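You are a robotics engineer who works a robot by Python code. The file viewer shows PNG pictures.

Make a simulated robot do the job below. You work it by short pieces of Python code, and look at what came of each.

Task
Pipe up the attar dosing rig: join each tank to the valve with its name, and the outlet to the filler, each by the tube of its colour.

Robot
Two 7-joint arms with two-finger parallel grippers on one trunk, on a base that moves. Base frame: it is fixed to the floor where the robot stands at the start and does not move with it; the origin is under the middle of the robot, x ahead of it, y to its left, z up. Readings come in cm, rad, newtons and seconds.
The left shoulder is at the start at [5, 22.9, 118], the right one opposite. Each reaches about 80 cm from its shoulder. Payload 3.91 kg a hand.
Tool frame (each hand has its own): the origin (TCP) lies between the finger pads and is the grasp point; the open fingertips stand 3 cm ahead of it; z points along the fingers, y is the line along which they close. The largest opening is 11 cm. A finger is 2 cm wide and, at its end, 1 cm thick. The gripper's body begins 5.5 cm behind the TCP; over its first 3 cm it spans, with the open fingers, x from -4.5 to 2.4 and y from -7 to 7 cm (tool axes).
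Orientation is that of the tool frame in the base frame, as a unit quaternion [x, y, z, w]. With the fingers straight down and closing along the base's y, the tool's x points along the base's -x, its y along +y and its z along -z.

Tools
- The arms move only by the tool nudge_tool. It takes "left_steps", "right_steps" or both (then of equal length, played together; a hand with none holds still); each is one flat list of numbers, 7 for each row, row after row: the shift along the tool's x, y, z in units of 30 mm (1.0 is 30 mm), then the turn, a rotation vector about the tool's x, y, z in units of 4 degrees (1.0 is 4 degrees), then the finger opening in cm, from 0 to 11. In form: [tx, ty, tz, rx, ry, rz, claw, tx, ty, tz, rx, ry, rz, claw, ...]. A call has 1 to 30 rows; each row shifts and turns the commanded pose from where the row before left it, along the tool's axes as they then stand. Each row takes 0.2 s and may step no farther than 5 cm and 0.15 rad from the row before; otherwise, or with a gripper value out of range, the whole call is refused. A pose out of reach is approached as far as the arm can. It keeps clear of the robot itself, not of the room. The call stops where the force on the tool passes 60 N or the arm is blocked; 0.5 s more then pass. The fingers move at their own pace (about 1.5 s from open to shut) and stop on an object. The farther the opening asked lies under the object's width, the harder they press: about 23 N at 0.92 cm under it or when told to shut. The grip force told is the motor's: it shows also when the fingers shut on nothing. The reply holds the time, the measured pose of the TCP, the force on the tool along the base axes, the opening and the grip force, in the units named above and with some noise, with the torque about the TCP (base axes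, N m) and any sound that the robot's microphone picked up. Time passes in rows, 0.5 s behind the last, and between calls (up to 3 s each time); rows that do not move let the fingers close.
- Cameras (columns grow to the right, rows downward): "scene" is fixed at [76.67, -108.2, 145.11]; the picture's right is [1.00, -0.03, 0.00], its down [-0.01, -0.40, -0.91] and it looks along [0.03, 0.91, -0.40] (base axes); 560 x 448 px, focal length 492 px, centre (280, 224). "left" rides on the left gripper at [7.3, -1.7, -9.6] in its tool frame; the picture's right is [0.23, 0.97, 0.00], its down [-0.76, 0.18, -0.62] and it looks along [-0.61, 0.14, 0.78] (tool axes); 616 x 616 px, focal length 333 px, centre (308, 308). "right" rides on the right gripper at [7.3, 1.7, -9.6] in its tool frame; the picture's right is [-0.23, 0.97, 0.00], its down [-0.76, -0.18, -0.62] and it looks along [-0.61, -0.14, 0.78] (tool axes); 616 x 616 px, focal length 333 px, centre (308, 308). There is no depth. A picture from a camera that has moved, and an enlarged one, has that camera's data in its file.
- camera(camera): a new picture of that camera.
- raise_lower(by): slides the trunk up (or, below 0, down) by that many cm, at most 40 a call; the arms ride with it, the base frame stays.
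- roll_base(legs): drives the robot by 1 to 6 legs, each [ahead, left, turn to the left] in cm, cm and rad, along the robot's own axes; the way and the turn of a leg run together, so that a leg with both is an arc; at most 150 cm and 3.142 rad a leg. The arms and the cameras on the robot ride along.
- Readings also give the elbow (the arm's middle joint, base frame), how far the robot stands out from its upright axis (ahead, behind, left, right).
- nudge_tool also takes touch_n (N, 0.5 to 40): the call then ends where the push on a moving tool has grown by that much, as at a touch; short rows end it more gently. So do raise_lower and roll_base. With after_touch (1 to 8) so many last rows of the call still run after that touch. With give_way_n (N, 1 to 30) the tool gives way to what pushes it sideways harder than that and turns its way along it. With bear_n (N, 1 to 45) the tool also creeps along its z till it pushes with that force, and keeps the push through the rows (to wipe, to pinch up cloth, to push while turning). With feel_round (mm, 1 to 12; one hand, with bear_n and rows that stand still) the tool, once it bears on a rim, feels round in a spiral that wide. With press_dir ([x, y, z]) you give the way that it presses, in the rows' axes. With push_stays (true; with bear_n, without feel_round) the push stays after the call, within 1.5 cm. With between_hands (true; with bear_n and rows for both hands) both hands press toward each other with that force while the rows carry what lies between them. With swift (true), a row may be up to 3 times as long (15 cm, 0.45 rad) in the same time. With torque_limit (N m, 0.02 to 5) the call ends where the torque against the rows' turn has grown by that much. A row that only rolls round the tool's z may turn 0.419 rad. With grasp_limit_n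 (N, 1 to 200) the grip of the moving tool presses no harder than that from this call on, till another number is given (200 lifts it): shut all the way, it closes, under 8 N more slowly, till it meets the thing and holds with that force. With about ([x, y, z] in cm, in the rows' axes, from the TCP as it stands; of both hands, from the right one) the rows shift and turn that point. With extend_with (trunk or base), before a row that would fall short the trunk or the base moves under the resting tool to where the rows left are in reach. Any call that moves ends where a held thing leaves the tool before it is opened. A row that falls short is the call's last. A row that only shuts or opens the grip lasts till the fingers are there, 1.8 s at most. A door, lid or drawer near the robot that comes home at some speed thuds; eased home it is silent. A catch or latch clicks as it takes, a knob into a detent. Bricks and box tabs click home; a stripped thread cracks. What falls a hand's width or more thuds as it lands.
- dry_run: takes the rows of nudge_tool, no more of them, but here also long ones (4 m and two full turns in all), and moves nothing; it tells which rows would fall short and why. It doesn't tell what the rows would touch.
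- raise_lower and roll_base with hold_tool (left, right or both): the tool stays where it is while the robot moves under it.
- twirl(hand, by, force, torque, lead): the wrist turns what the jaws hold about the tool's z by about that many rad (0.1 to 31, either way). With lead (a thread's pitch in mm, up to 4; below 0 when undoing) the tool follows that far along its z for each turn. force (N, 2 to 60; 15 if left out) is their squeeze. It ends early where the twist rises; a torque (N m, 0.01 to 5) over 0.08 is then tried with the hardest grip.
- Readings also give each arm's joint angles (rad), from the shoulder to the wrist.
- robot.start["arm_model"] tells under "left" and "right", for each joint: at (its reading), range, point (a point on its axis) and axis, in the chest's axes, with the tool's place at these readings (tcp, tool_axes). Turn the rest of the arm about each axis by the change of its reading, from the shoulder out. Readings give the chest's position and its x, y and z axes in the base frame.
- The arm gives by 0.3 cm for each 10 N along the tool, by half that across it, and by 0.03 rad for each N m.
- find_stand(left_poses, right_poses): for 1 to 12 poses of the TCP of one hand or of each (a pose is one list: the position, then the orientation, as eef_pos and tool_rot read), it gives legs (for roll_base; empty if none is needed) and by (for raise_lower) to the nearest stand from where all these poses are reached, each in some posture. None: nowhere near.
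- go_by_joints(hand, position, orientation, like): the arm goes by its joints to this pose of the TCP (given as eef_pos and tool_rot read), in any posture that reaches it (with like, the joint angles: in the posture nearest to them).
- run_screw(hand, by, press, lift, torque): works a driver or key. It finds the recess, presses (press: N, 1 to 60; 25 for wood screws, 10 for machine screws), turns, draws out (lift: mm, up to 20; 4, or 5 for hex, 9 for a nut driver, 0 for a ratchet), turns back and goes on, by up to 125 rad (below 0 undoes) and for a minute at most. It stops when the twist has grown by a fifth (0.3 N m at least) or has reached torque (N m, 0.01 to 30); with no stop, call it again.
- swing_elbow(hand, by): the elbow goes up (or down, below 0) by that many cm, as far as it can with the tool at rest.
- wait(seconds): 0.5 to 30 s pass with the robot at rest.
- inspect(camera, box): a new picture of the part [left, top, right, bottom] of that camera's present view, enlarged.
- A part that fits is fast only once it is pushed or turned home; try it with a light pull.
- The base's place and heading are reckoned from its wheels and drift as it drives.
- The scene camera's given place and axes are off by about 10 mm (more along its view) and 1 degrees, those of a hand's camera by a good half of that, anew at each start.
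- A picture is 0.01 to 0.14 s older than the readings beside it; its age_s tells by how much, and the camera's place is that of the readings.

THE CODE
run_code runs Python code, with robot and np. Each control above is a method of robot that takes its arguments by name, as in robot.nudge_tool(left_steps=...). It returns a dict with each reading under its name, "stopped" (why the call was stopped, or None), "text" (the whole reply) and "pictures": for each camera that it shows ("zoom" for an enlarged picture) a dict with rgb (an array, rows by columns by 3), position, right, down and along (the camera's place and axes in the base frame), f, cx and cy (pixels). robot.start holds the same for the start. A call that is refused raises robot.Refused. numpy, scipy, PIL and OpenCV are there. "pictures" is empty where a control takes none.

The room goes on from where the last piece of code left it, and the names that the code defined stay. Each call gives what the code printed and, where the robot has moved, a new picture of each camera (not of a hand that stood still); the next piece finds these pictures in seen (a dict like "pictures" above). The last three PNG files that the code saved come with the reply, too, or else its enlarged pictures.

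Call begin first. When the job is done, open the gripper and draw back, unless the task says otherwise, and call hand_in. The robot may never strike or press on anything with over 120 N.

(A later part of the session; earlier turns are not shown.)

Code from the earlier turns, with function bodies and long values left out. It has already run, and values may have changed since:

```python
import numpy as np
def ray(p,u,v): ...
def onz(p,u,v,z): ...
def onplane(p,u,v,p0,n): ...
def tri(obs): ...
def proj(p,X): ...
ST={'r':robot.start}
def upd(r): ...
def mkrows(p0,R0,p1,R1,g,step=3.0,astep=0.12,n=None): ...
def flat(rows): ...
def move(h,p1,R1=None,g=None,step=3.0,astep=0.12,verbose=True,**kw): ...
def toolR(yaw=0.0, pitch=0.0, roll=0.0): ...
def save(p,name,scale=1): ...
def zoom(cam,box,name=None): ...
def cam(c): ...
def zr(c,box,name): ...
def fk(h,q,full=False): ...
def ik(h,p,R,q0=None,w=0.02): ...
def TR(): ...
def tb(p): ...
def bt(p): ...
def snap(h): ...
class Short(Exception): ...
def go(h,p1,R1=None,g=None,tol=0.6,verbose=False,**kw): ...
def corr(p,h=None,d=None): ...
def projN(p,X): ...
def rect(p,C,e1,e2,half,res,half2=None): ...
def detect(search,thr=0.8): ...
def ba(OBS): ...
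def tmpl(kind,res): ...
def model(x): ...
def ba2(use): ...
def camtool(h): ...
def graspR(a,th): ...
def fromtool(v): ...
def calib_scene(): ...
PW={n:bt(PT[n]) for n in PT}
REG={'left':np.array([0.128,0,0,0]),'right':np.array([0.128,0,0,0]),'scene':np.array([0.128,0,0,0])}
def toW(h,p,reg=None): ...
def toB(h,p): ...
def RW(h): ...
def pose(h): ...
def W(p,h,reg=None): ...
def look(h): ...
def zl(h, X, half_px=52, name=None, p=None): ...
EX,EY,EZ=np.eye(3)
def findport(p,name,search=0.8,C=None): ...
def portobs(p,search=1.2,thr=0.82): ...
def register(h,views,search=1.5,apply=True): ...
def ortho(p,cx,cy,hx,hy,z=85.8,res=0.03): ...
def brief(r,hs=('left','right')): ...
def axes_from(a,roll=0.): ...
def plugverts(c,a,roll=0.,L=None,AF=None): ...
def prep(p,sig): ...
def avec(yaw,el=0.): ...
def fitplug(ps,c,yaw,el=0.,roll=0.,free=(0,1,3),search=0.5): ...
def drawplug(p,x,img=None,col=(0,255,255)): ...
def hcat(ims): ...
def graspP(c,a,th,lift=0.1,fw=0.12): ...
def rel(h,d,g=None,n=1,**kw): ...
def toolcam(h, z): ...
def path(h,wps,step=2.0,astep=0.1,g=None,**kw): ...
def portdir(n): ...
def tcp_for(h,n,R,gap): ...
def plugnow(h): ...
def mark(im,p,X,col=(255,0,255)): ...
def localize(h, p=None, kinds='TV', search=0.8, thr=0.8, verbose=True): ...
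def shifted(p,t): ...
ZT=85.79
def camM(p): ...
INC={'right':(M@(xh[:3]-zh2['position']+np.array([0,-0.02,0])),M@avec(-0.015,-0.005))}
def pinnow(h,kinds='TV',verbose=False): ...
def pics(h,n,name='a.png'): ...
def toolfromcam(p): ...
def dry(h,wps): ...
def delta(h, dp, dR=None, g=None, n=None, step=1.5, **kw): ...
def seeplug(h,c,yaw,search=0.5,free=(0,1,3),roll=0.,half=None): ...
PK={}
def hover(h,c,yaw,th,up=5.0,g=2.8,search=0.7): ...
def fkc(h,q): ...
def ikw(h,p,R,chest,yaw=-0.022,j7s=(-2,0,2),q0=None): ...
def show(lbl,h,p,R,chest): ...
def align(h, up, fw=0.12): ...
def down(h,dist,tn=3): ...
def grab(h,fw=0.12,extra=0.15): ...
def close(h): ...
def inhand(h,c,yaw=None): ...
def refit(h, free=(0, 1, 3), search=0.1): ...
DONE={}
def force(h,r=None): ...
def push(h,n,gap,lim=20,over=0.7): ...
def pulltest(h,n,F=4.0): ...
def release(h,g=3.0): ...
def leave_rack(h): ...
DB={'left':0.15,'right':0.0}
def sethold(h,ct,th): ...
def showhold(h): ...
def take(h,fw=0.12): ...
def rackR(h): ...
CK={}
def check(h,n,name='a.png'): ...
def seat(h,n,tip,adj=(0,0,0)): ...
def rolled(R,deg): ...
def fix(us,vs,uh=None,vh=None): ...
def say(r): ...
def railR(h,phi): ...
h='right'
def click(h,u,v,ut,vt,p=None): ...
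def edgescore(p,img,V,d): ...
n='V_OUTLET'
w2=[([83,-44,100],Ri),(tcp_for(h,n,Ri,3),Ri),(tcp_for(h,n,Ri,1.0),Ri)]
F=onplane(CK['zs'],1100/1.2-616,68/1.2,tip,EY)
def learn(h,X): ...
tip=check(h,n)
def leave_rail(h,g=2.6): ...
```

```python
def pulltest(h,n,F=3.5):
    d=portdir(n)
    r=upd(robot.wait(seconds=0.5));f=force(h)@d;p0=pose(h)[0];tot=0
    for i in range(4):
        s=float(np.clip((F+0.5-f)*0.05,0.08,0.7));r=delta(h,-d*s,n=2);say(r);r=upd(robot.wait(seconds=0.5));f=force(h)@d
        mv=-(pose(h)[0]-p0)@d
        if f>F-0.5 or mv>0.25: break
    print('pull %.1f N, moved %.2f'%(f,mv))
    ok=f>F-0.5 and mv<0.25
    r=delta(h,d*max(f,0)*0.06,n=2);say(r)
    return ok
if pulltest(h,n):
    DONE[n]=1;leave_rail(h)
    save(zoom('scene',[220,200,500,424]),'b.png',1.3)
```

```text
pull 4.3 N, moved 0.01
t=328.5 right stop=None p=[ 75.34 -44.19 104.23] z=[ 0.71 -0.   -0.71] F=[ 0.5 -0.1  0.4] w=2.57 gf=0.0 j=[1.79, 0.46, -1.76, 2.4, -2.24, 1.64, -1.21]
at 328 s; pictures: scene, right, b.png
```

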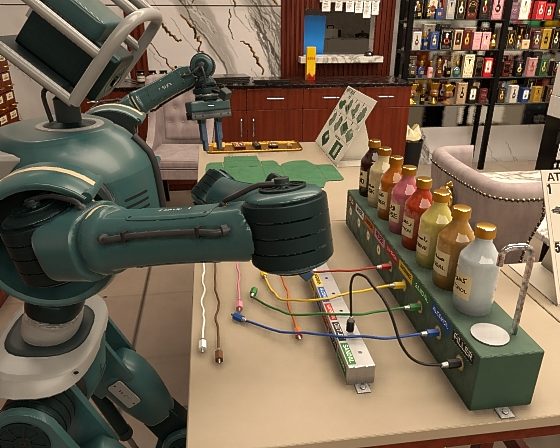

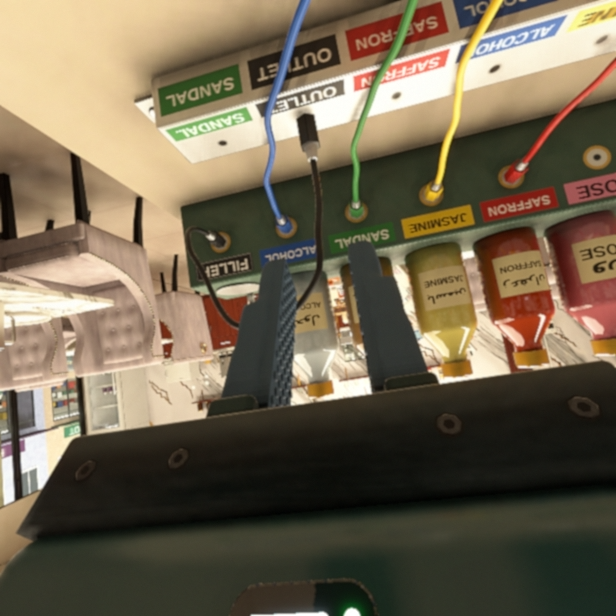

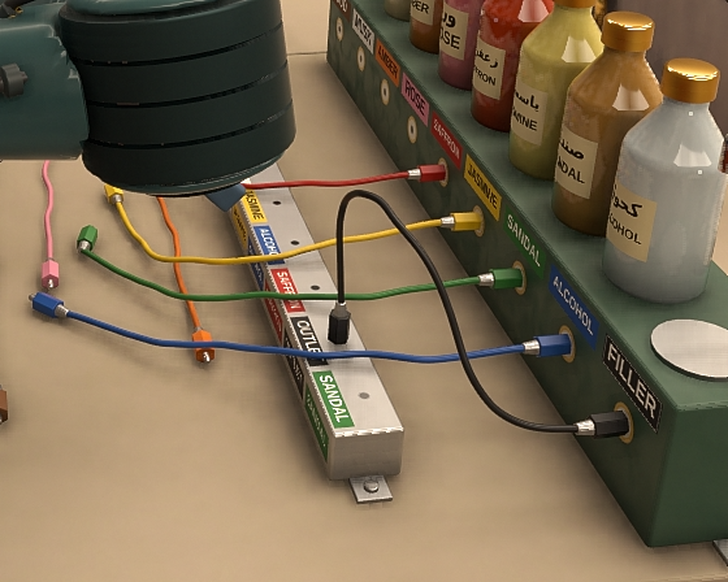

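```python
h='right';yaw=np.radians(75)
path(h,[([72,-34,106],None),([70,-28,101],graspR(avec(yaw),45))],g=2.8)
vr=[look(h)];register(h,vr)
im=hover(h,[69.4,-22.8,ZT],yaw,45,g=2.8,up=3.0);save(im,'a.png')
```

```text
t=334.6 right stop=None p=[ 70.05 -27.96 100.96] z=[ 0.18  0.68 -0.71] F=[ 0.2 -0.   0.9] w=2.78 gf=0.1 j=[1.08, 0.34, -1.26, 2.18, -2.18, 1.2, 0.38]
right 4 reg [0.1218 0.1212 0.3814 0.2241] rms 0.12
t=336.3 right stop=None p=[ 68.87 -24.67  90.76] z=[ 0.18  0.68 -0.71] F=[ 0.5 -0.3 -0.3] w=2.78 gf=0.1 j=[0.9, 0.28, -1.43, 2.03, -2.44, 1.03, 0.34]
plug [ 69.323 -22.551  85.79    1.277] 5.28
at 336 s; pictures: scene, right, a.png
```

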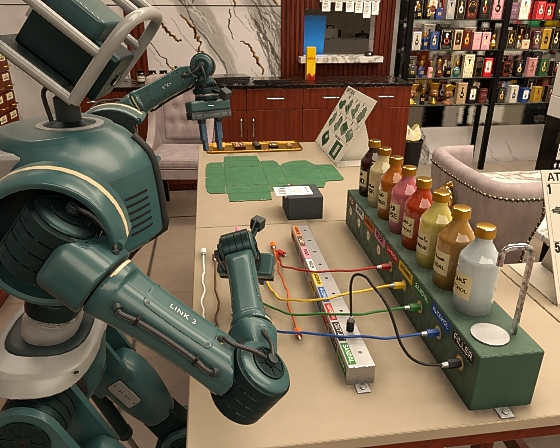

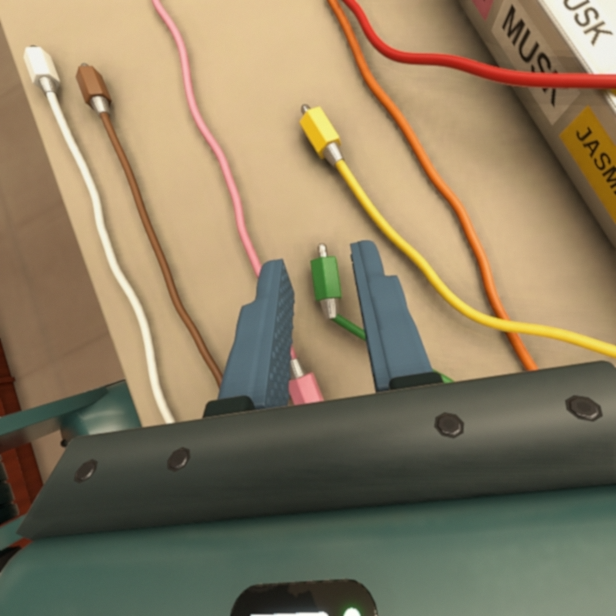

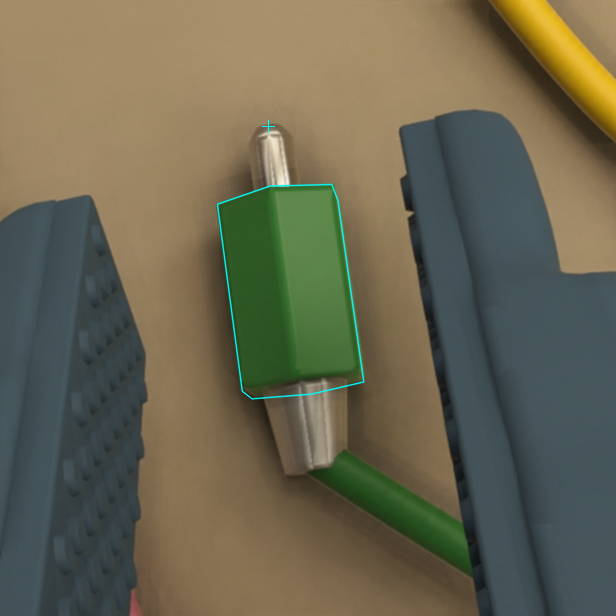

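```python
print(toW(h,ST['r']['right_elbow']))
DB['right']=0.2
im=take(h,fw=0.18);save(im,'b.png')
assert 1.2<ST['r'][h+'_gripper_width']<1.7
REG['right']=np.array([0.128,-0.1,-0.03,0.12]);REG['left']=REG['right'].copy()
n='V_SANDAL';Ri=railR(h,0);p,R=pose(h)
w1=[(p+[0,0,4],None),([73,-30,103],None),([76,-40,106],railR(h,-20)),([77,-51,104],Ri)]
w2=[([82,-51,100],Ri),(tcp_for(h,n,Ri,3),Ri),(tcp_for(h,n,Ri,1.0),Ri)]
dry(h,w1+w2+[(tcp_for(h,n,Ri,-1.7),Ri)])
path(h,w1,step=1.6,astep=0.09)
save(zoom('scene',[220,200,500,424]),'a.png',1.3)
```

```text
[ 65.2128196  -67.21570397  99.07587623]
t=338.3 right stop=None p=[ 68.79 -24.55  87.74] z=[ 0.21  0.68 -0.7 ] F=[-0.1  0.7 -0.8] w=2.78 gf=0.1 j=[0.82, 0.28, -1.46, 1.98, -2.54, 0.99, 0.37]
open: z by size 85.85 tcp z 87.88 / 87.70 in tool [-0.16 -0.09  2.8 ] [ 0.704 -0.004  0.71 ] 5.28
t=340.0 right stop=None p=[ 68.73 -24.51  87.87] z=[ 0.21  0.68 -0.7 ] F=[-0.1  0.6  2.4] w=1.49 gf=22.3 j=[0.82, 0.28, -1.46, 1.99, -2.55, 0.99, 0.38]
every row is in reach
t=349.6 right stop=None p=[ 77.13 -50.79 103.83] z=[ 0.71 -0.01 -0.7 ] F=[-0.4  0.2  0.3] w=1.49 gf=23.1 j=[2.0, 0.7, -2.0, 2.46, -2.28, 1.4, -1.27]
at 350 s; pictures: scene, right, b.png, a.png
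```

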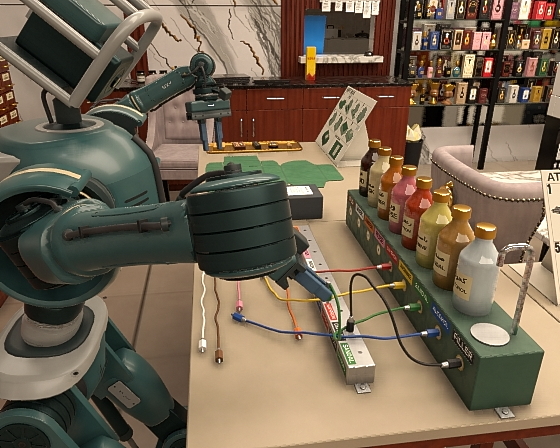

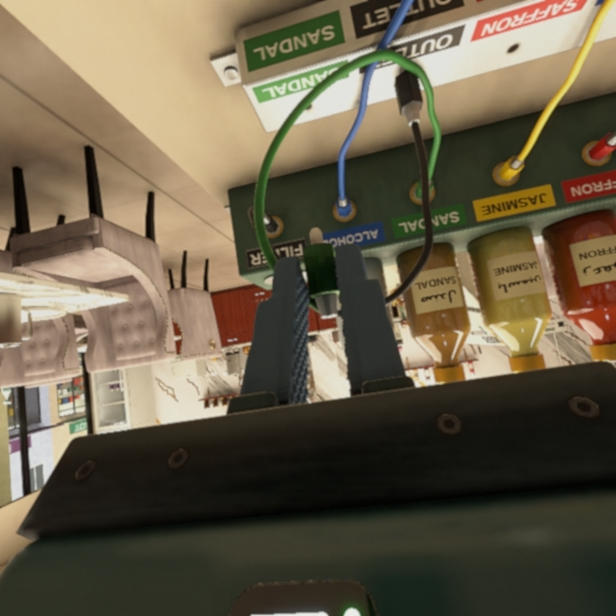

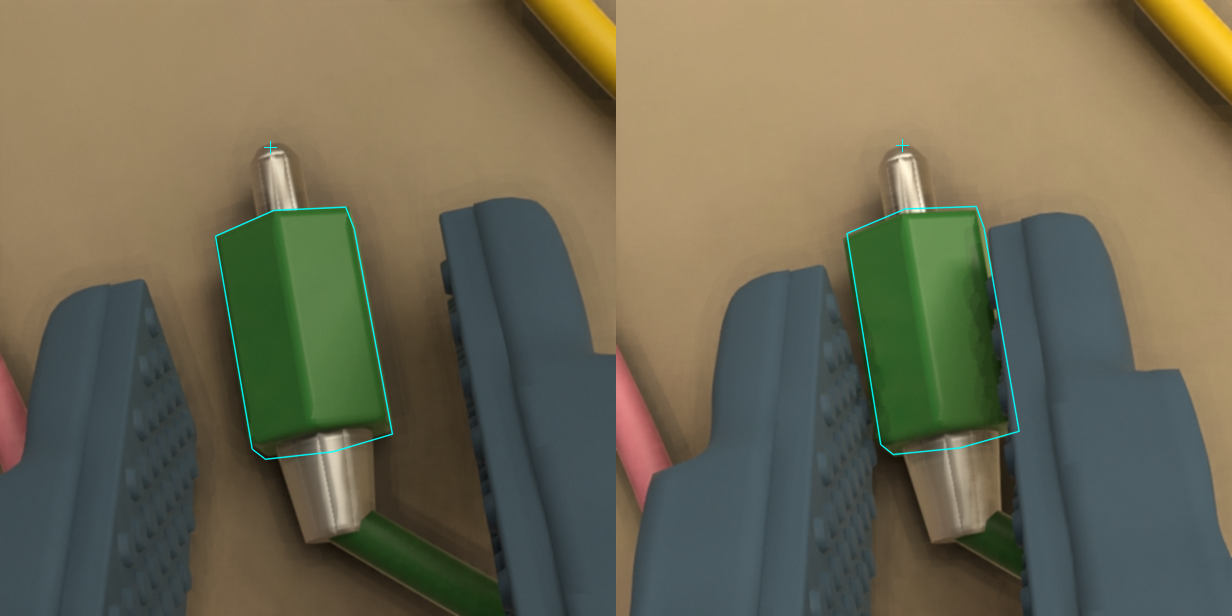

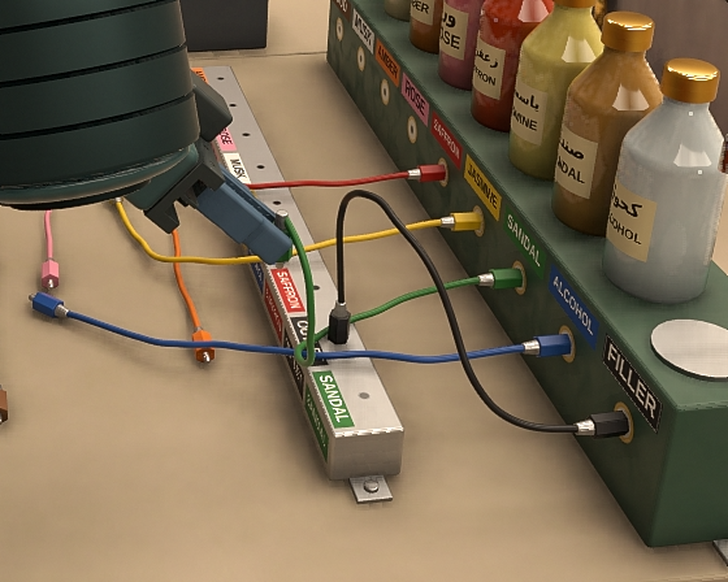

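```python
path(h,[([84,-51,102],Ri),(tcp_for(h,n,Ri,4),Ri)],step=1.2)
s1=zoom('scene',[270,260,450,404]);z1=look(h)
save(hcat([z1['rgb'],s1['rgb']]),'b.png')
```

```text
t=352.3 right stop=None p=[ 83.34 -50.78  97.16] z=[ 0.7   0.   -0.71] F=[1.3 0.6 0.3] w=1.49 gf=23.3 j=[1.8, 0.64, -2.1, 2.21, -2.49, 1.24, -1.31]
at 352 s; pictures: scene, right, b.png
```

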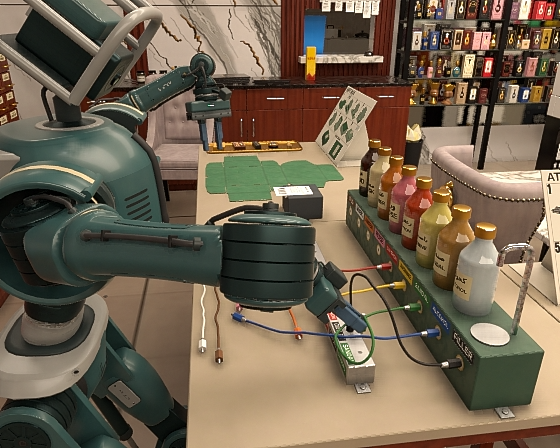

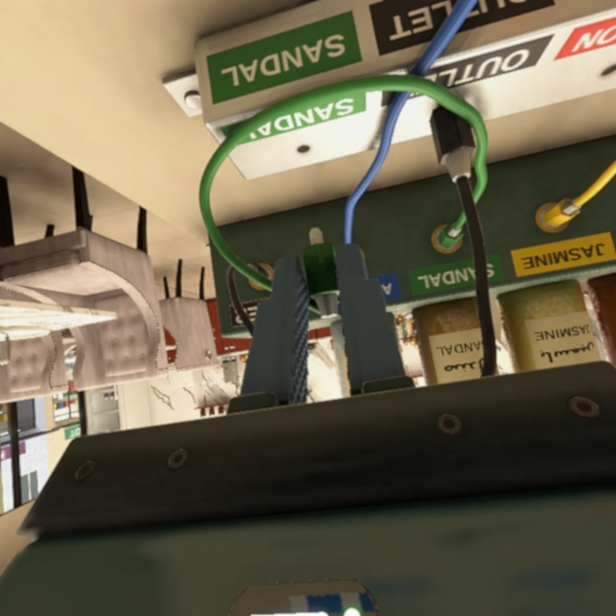

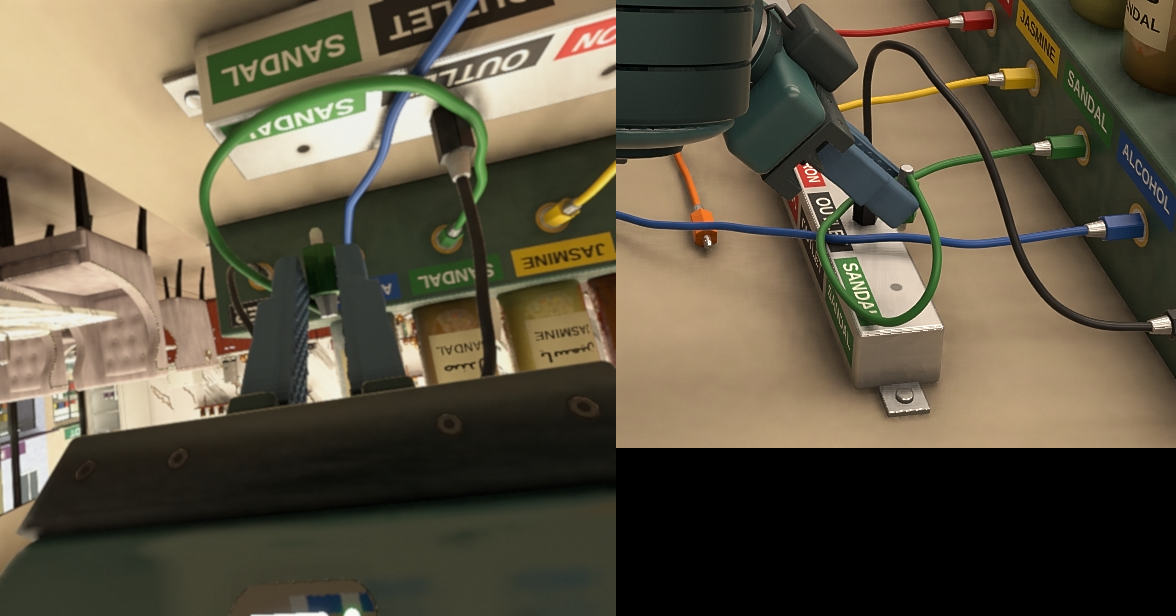

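```python
path(h,[(tcp_for(h,n,Ri,1.0),Ri)],step=1.0)
tip=check(h,n)
```

```text
t=353.5 right stop=None p=[ 83.38 -50.68  93.67] z=[ 0.71 -0.   -0.71] F=[ 0.3 -0.   0.3] w=1.49 gf=23.0 j=[1.72, 0.62, -2.13, 2.17, -2.6, 1.24, -1.26]
loc ['V_SANDAL'] [-0.07  0.05 -0.21] 0.03
tip-port [0.14 0.06 0.76] [ 0.003  0.    -1.   ]
at 354 s; pictures: scene, right, a.png
```

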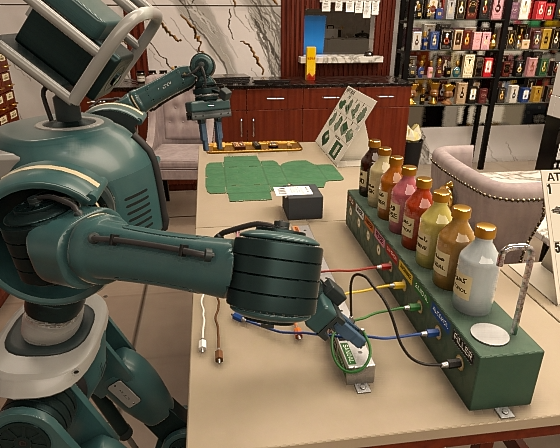

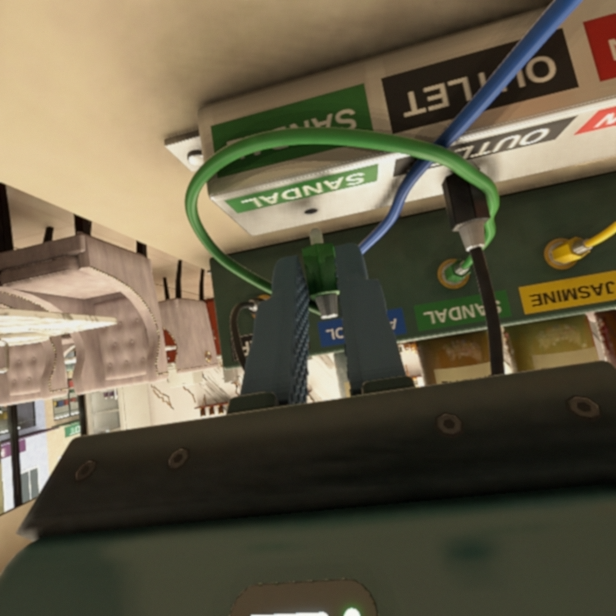

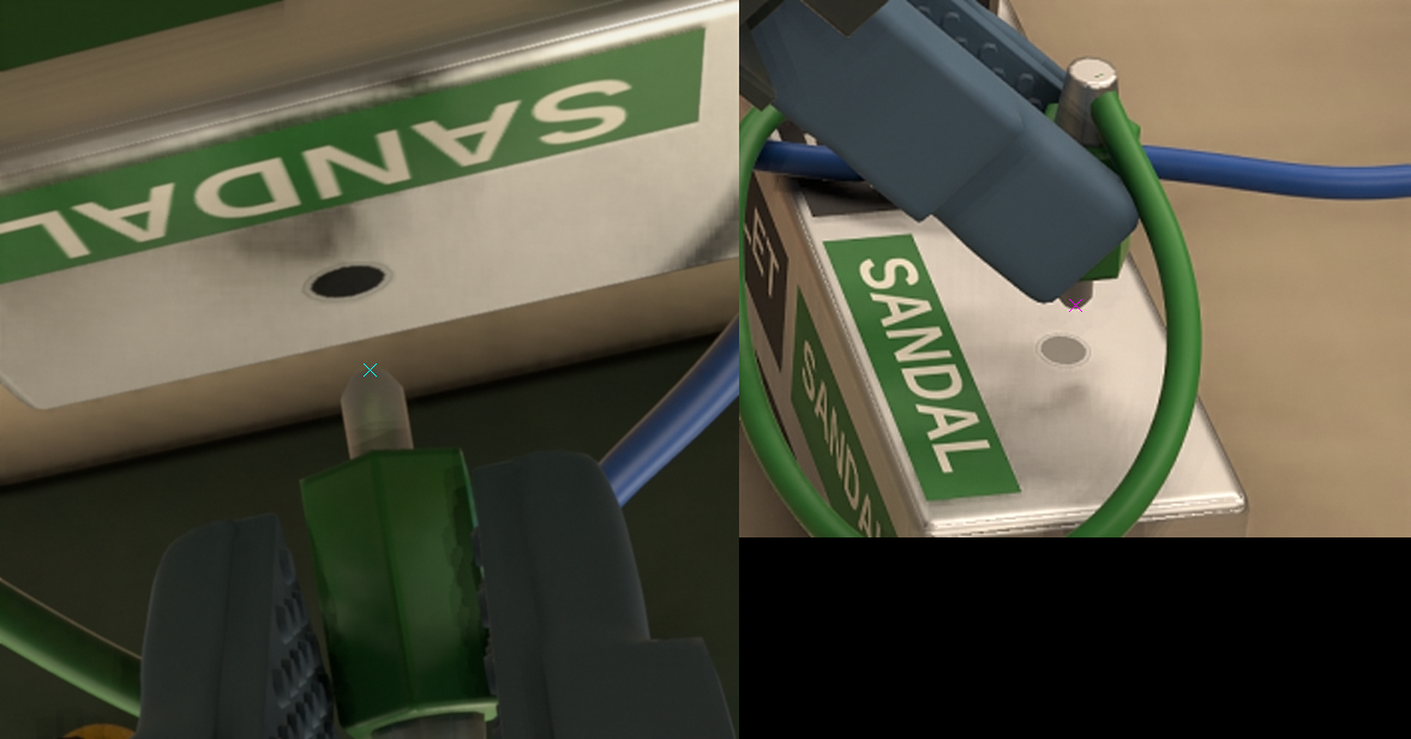

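```python
Rs=graspR(avec(np.radians(135)),45)
path(h,[([84,-51,102],Ri),([77,-51,104],Ri),([76,-40,106],railR(h,-30)),([74,-28,103],Rs),([73,-21,100],Rs)],step=1.8,astep=0.1)
z1=zoom(h,[230,200,430,400]);z2=zoom('scene',[220,200,500,424])
save(hcat([z1['rgb'],z2['rgb']]),'a.png')
```

```text
t=362.5 right stop=None p=[ 73.32 -20.84 100.24] z=[-0.5   0.5  -0.71] F=[-0.2  0.4 -0.2] w=1.49 gf=23.3 j=[1.4, -0.01, -1.46, 1.3, -1.06, 1.27, -1.17]
at 362 s; pictures: scene, right, a.png
```

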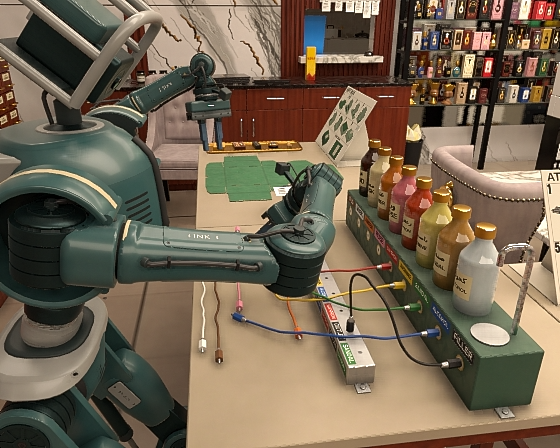

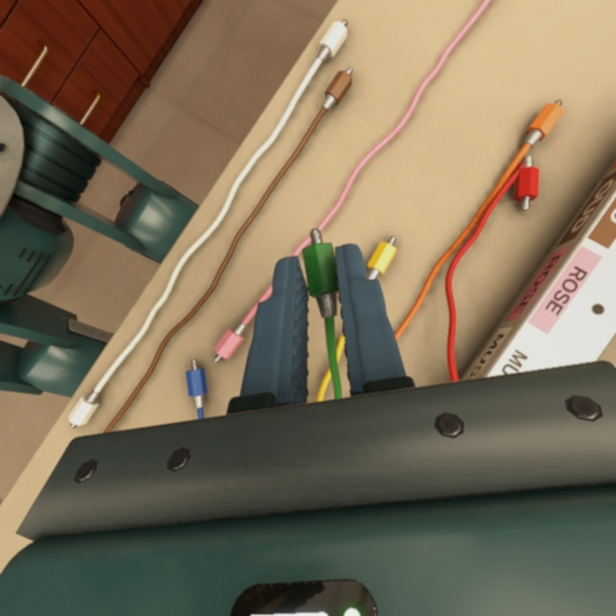

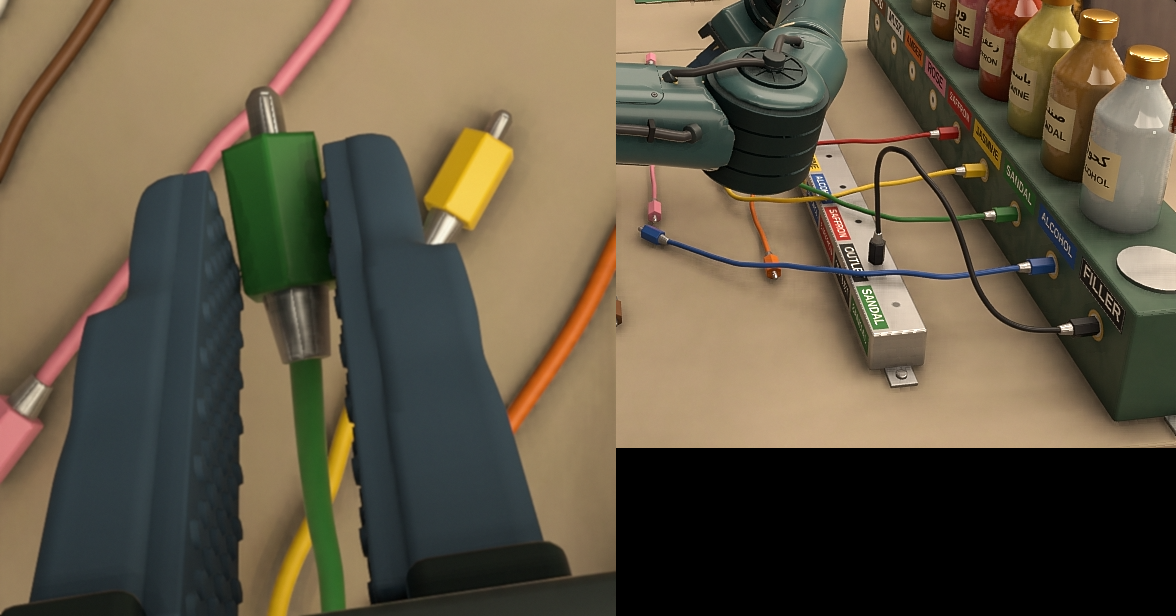

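```python
path(h,[([72,-24,100],graspR(avec(np.radians(105)),45))],step=1.8,astep=0.1)
z1=zoom(h,[230,200,430,400])
path(h,[([74,-30,103],railR(h,-45))],step=1.8,astep=0.1)
z2=zoom(h,[200,160,440,400])
save(hcat([z1['rgb'],z2['rgb']]),'a.png')
```

```text
t=364.2 right stop=None p=[ 71.95 -23.99 100.21] z=[-0.19  0.69 -0.7 ] F=[0.5 0.2 0.7] w=1.49 gf=22.7 j=[1.47, 0.26, -1.58, 1.79, -1.36, 0.82, -0.45]
t=368.0 right stop=None p=[ 73.91 -30.   102.88] z=[ 0.49 -0.51 -0.7 ] F=[0.  0.1 0.5] w=1.49 gf=23.2 j=[2.06, -0.39, -1.94, 1.57, -1.49, 1.74, -0.56]
at 368 s; pictures: scene, right, a.png
```

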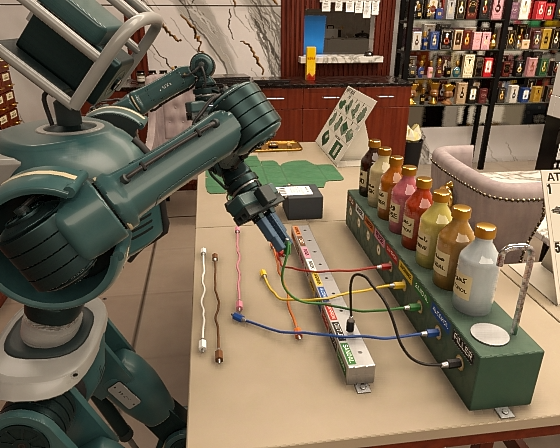

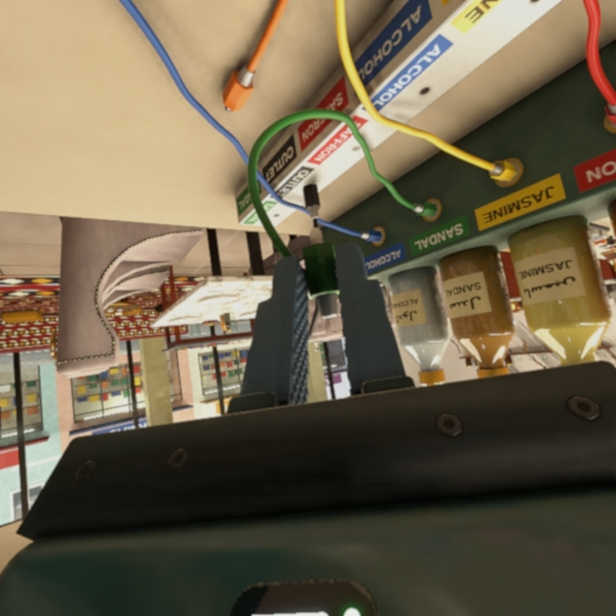

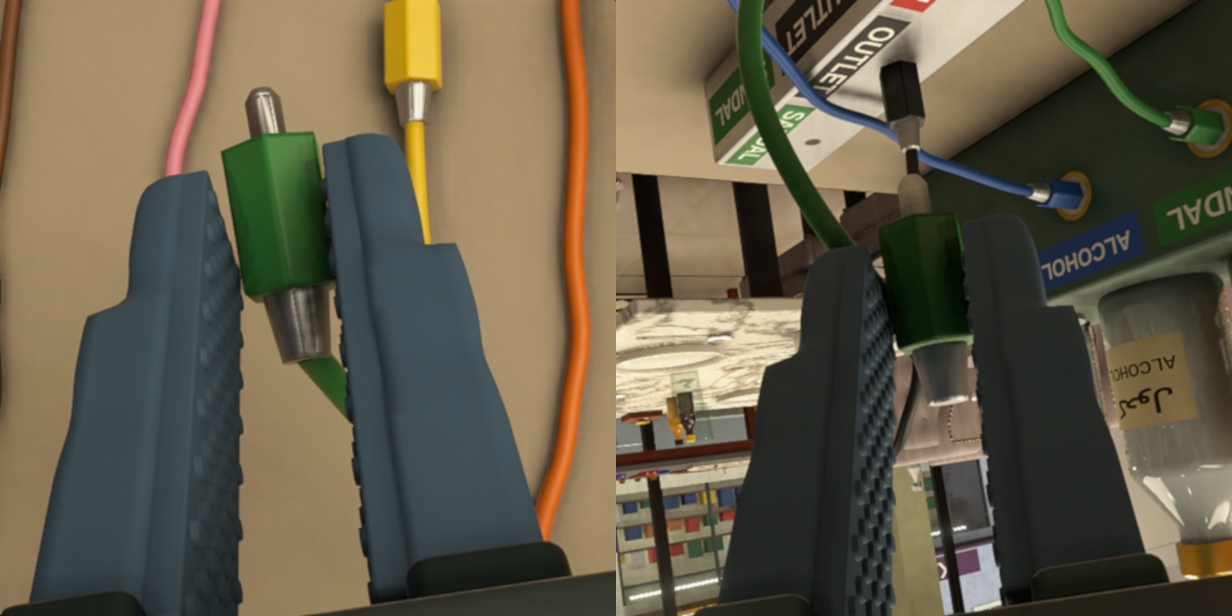

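```python
path(h,[([76,-40,106],railR(h,-20)),([77,-51,104],Ri),([84,-51,102],Ri),(tcp_for(h,n,Ri,4),Ri),(tcp_for(h,n,Ri,1.0),Ri)],step=1.5,astep=0.09)
tip=check(h,n)
```

```text
t=373.8 right stop=None p=[ 83.47 -50.66  93.88] z=[ 0.71  0.   -0.7 ] F=[ 0.4 -0.2  0.4] w=1.49 gf=22.9 j=[1.86, 0.55, -2.26, 2.18, -2.56, 1.16, -1.15]
loc ['V_SANDAL'] [-0.03  0.05 -0.07] 0.01
tip-port [0.12 0.05 0.9 ] [ 0.005  0.005 -1.   ]
at 374 s; pictures: scene, right, a.png
```

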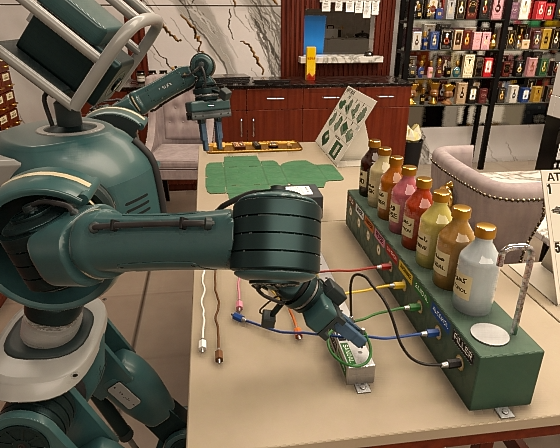

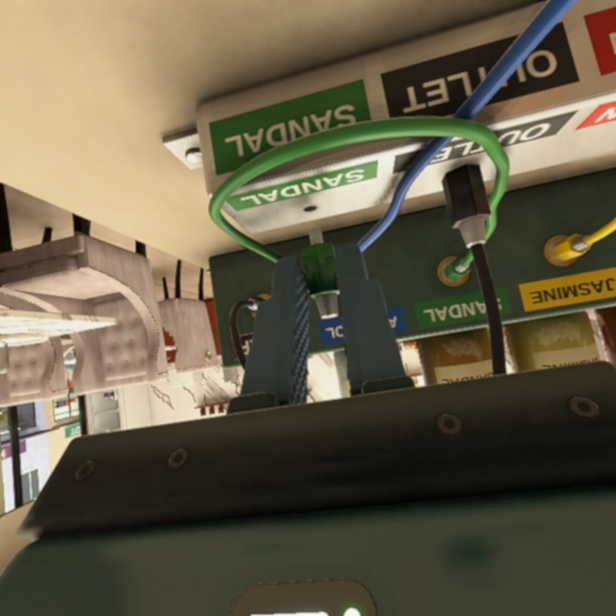

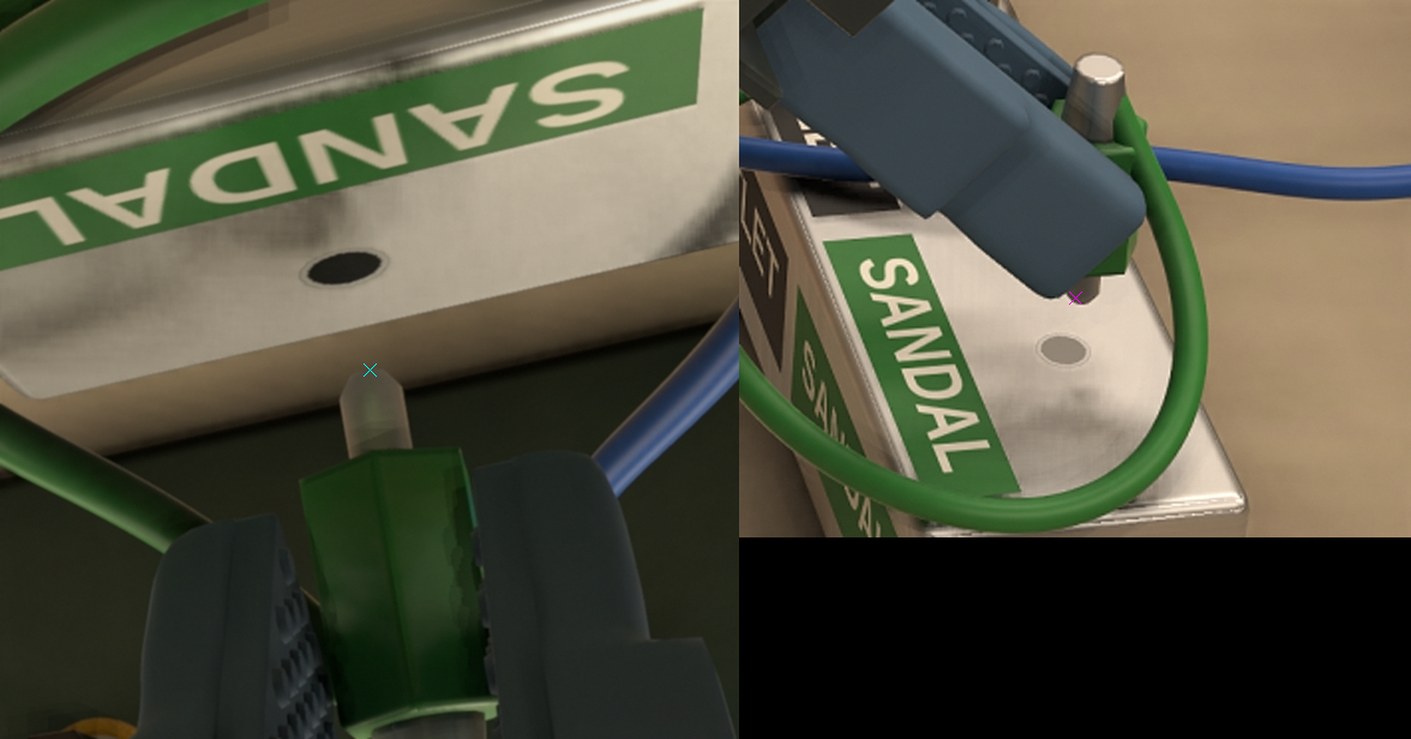

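```python
tip=fix(1083,299,371,368)
if seat(h,n,tip):
    release(h,2.4);p,R=pose(h)
    path(h,[(p+[-2,0,3],None),(p+[-6,2,13],None)],step=1.2)
    save(zoom('scene',[220,200,500,424]),'b.png',1.3)
```

```text
fixed [ 0.12  0.01 -0.05] [0.02 0.02]
travel 1.42 (seat at 1.37) F=[-1.2 -0.9  9. ]
  >> heard: snap
pull 5.7 N, moved -0.06
V_SANDAL seated
t=387.0 right stop=None p=[ 77.23 -48.72 104.92] z=[ 0.71  0.   -0.71] F=[ 0.3  0.7 -0.3] w=2.38 gf=0.1 j=[2.07, 0.6, -2.01, 2.42, -2.19, 1.37, -1.23]
at 387 s; pictures: scene, right, a.png, b.png
```

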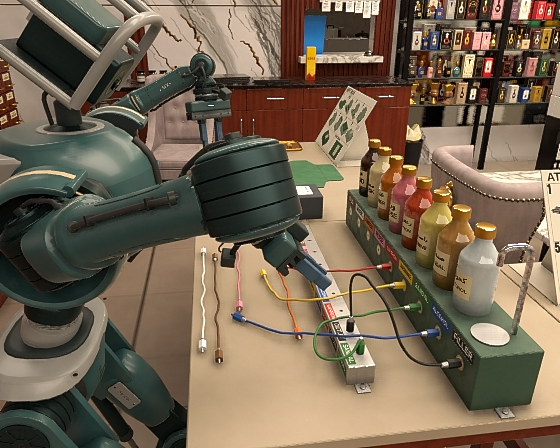

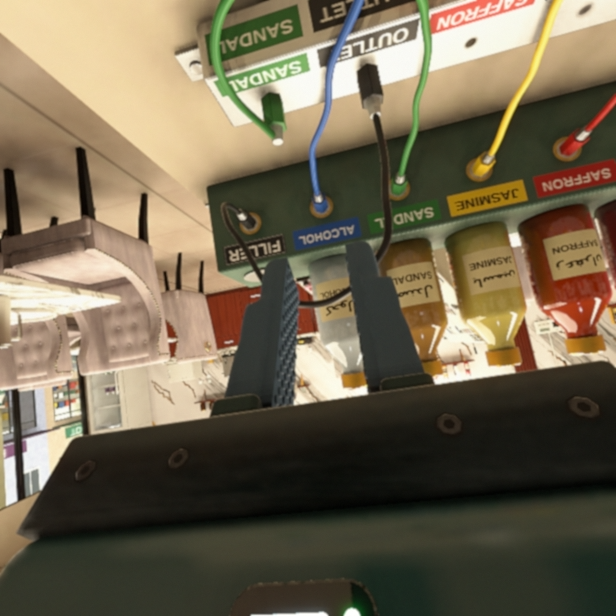

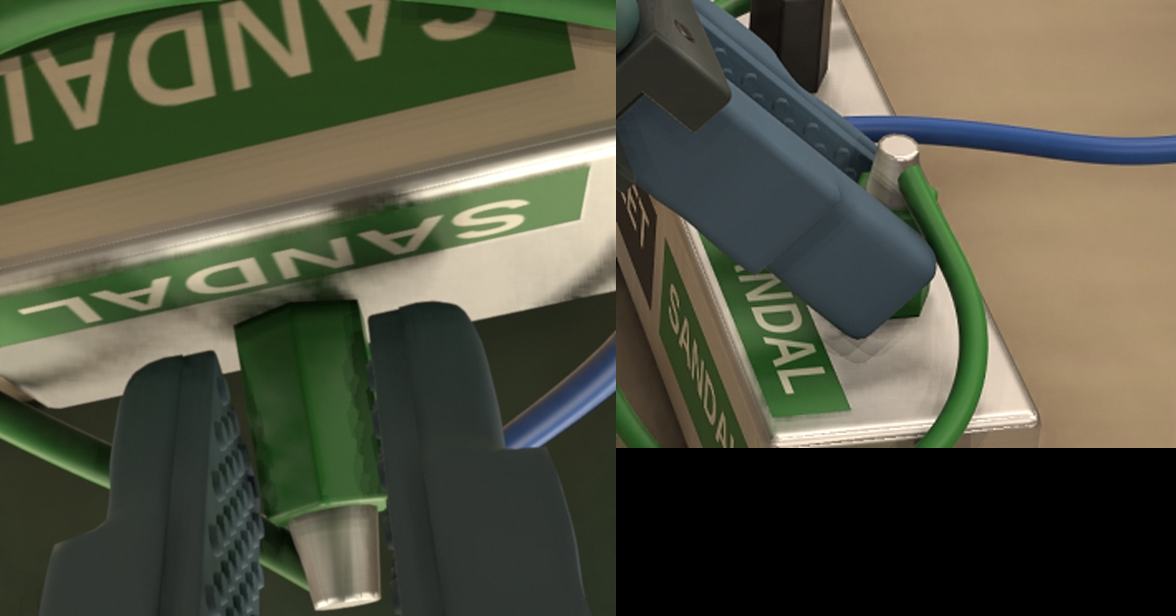

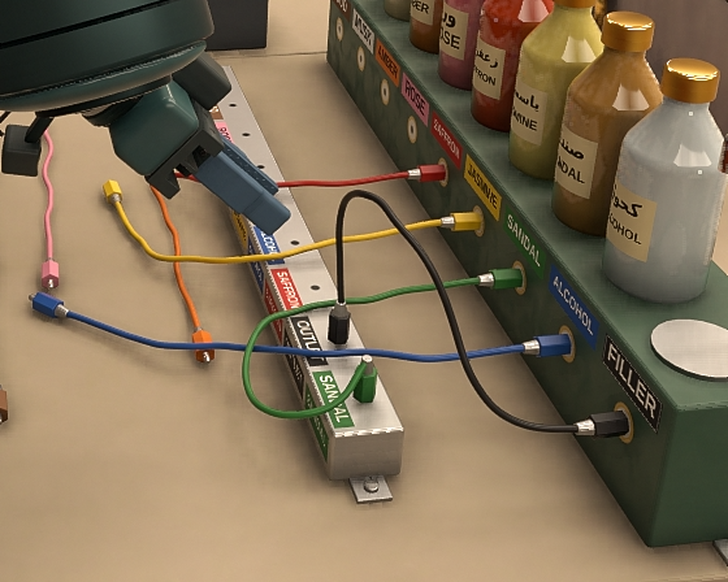

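```python
h='right';yaw=np.radians(92)
path(h,[([74,-38,108],None),([73,-22,102],graspR(avec(yaw),45))],g=2.8)
im=hover(h,[72.9,-15.2,ZT],yaw,45,g=2.8,up=3.0);save(im,'a.png');print(toW(h,ST['r']['right_elbow']))
```

```text
t=393.0 right stop=None p=[ 73.14 -21.93 102.03] z=[-0.02  0.71 -0.71] F=[-0.4 -0.3 -0.6] w=2.74 gf=0.0 j=[1.44, 0.21, -1.5, 1.82, -1.66, 0.86, -0.04]
t=394.8 right stop=None p=[ 73.   -17.2   90.89] z=[-0.02  0.71 -0.7 ] F=[1.2 0.6 0. ] w=2.74 gf=0.1 j=[1.25, 0.05, -1.66, 1.6, -1.84, 0.69, -0.08]
plug [ 72.58  -14.776  85.79    1.662] 5.41
[ 71.04427617 -60.45341449 107.6       ]
at 395 s; pictures: scene, right, a.png
```

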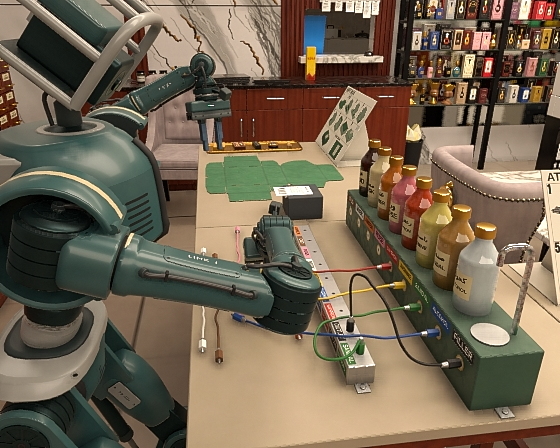

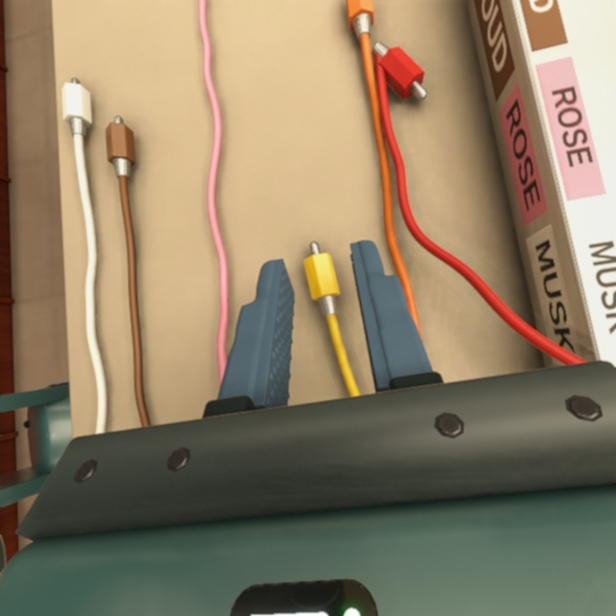

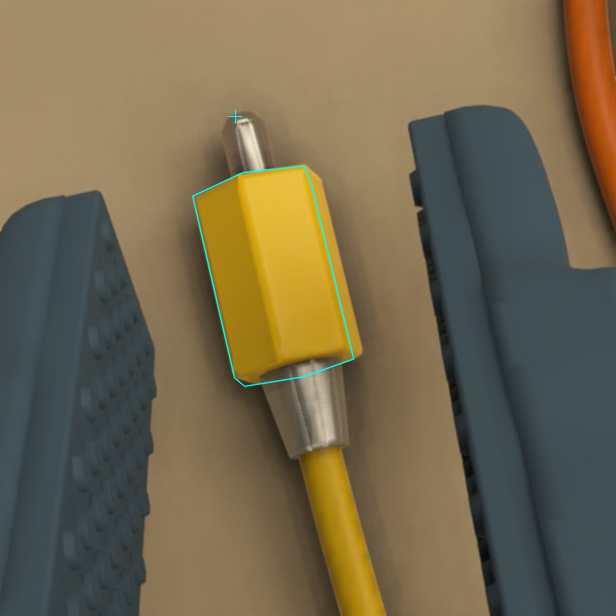

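```python
x,s=fitplug([PK[h]['z']],PK[h]['x'][:3],PK[h]['x'][3],free=(0,1,3,5),search=0.2);print(x.round(3),s);PK[h]['x']=x
im=take(h,fw=0.18);save(im,'b.png')
assert 1.2<ST['r'][h+'_gripper_width']<1.7
n='V_JASMINE';Ri=railR(h,0);p,R=pose(h)
w1=[(p+[0,0,4],None),([75,-23,103],None),([79,-27,105],railR(h,-5))]
w2=[([83,-25,101],Ri),(tcp_for(h,n,Ri,3),Ri),(tcp_for(h,n,Ri,1.5),Ri)]
dry(h,w1+w2+[(tcp_for(h,n,Ri,-1.7),Ri)])
path(h,w1+w2,step=1.6,astep=0.09)
tip=check(h,n)
```

```text
[ 72.635 -14.772  85.79    1.661   0.     -0.263   2.19    1.33 ] 7.0253015502859695
t=397.0 right stop=None p=[ 72.72 -16.73  87.68] z=[-0.07  0.7  -0.71] F=[-1.6  0.4  0.6] w=2.74 gf=0.1 j=[1.2, 0.02, -1.68, 1.51, -1.75, 0.67, -0.26]
open: z by size 85.67 tcp z 87.76 / 87.90 in tool [-0.14 -0.02  2.64] [0.709 0.002 0.705] 7.17
t=398.8 right stop=None p=[ 72.72 -16.68  87.9 ] z=[-0.07  0.7  -0.71] F=[ 0.3  0.5 -1.2] w=1.44 gf=22.9 j=[1.2, 0.03, -1.68, 1.51, -1.75, 0.67, -0.25]
every row is in reach
t=408.6 right stop=None p=[ 83.6  -24.22  94.34] z=[ 0.71  0.   -0.7 ] F=[-1.  -0.4 -0.9] w=1.44 gf=23.1 j=[1.76, -0.27, -2.05, 1.52, -2.17, 1.28, -1.14]
loc ['T_AMBER', 'T_ROSE', 'V_MUSK', 'V_JASMINE', 'V_ALCOHOL', 'V_SAFFRON'] [-0.25  0.12 -0.  ] 1.59
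tip-port [-0.06  0.05  1.5 ] [ 0.005  0.01  -1.   ]
at 409 s; pictures: scene, right, b.png, a.png
```

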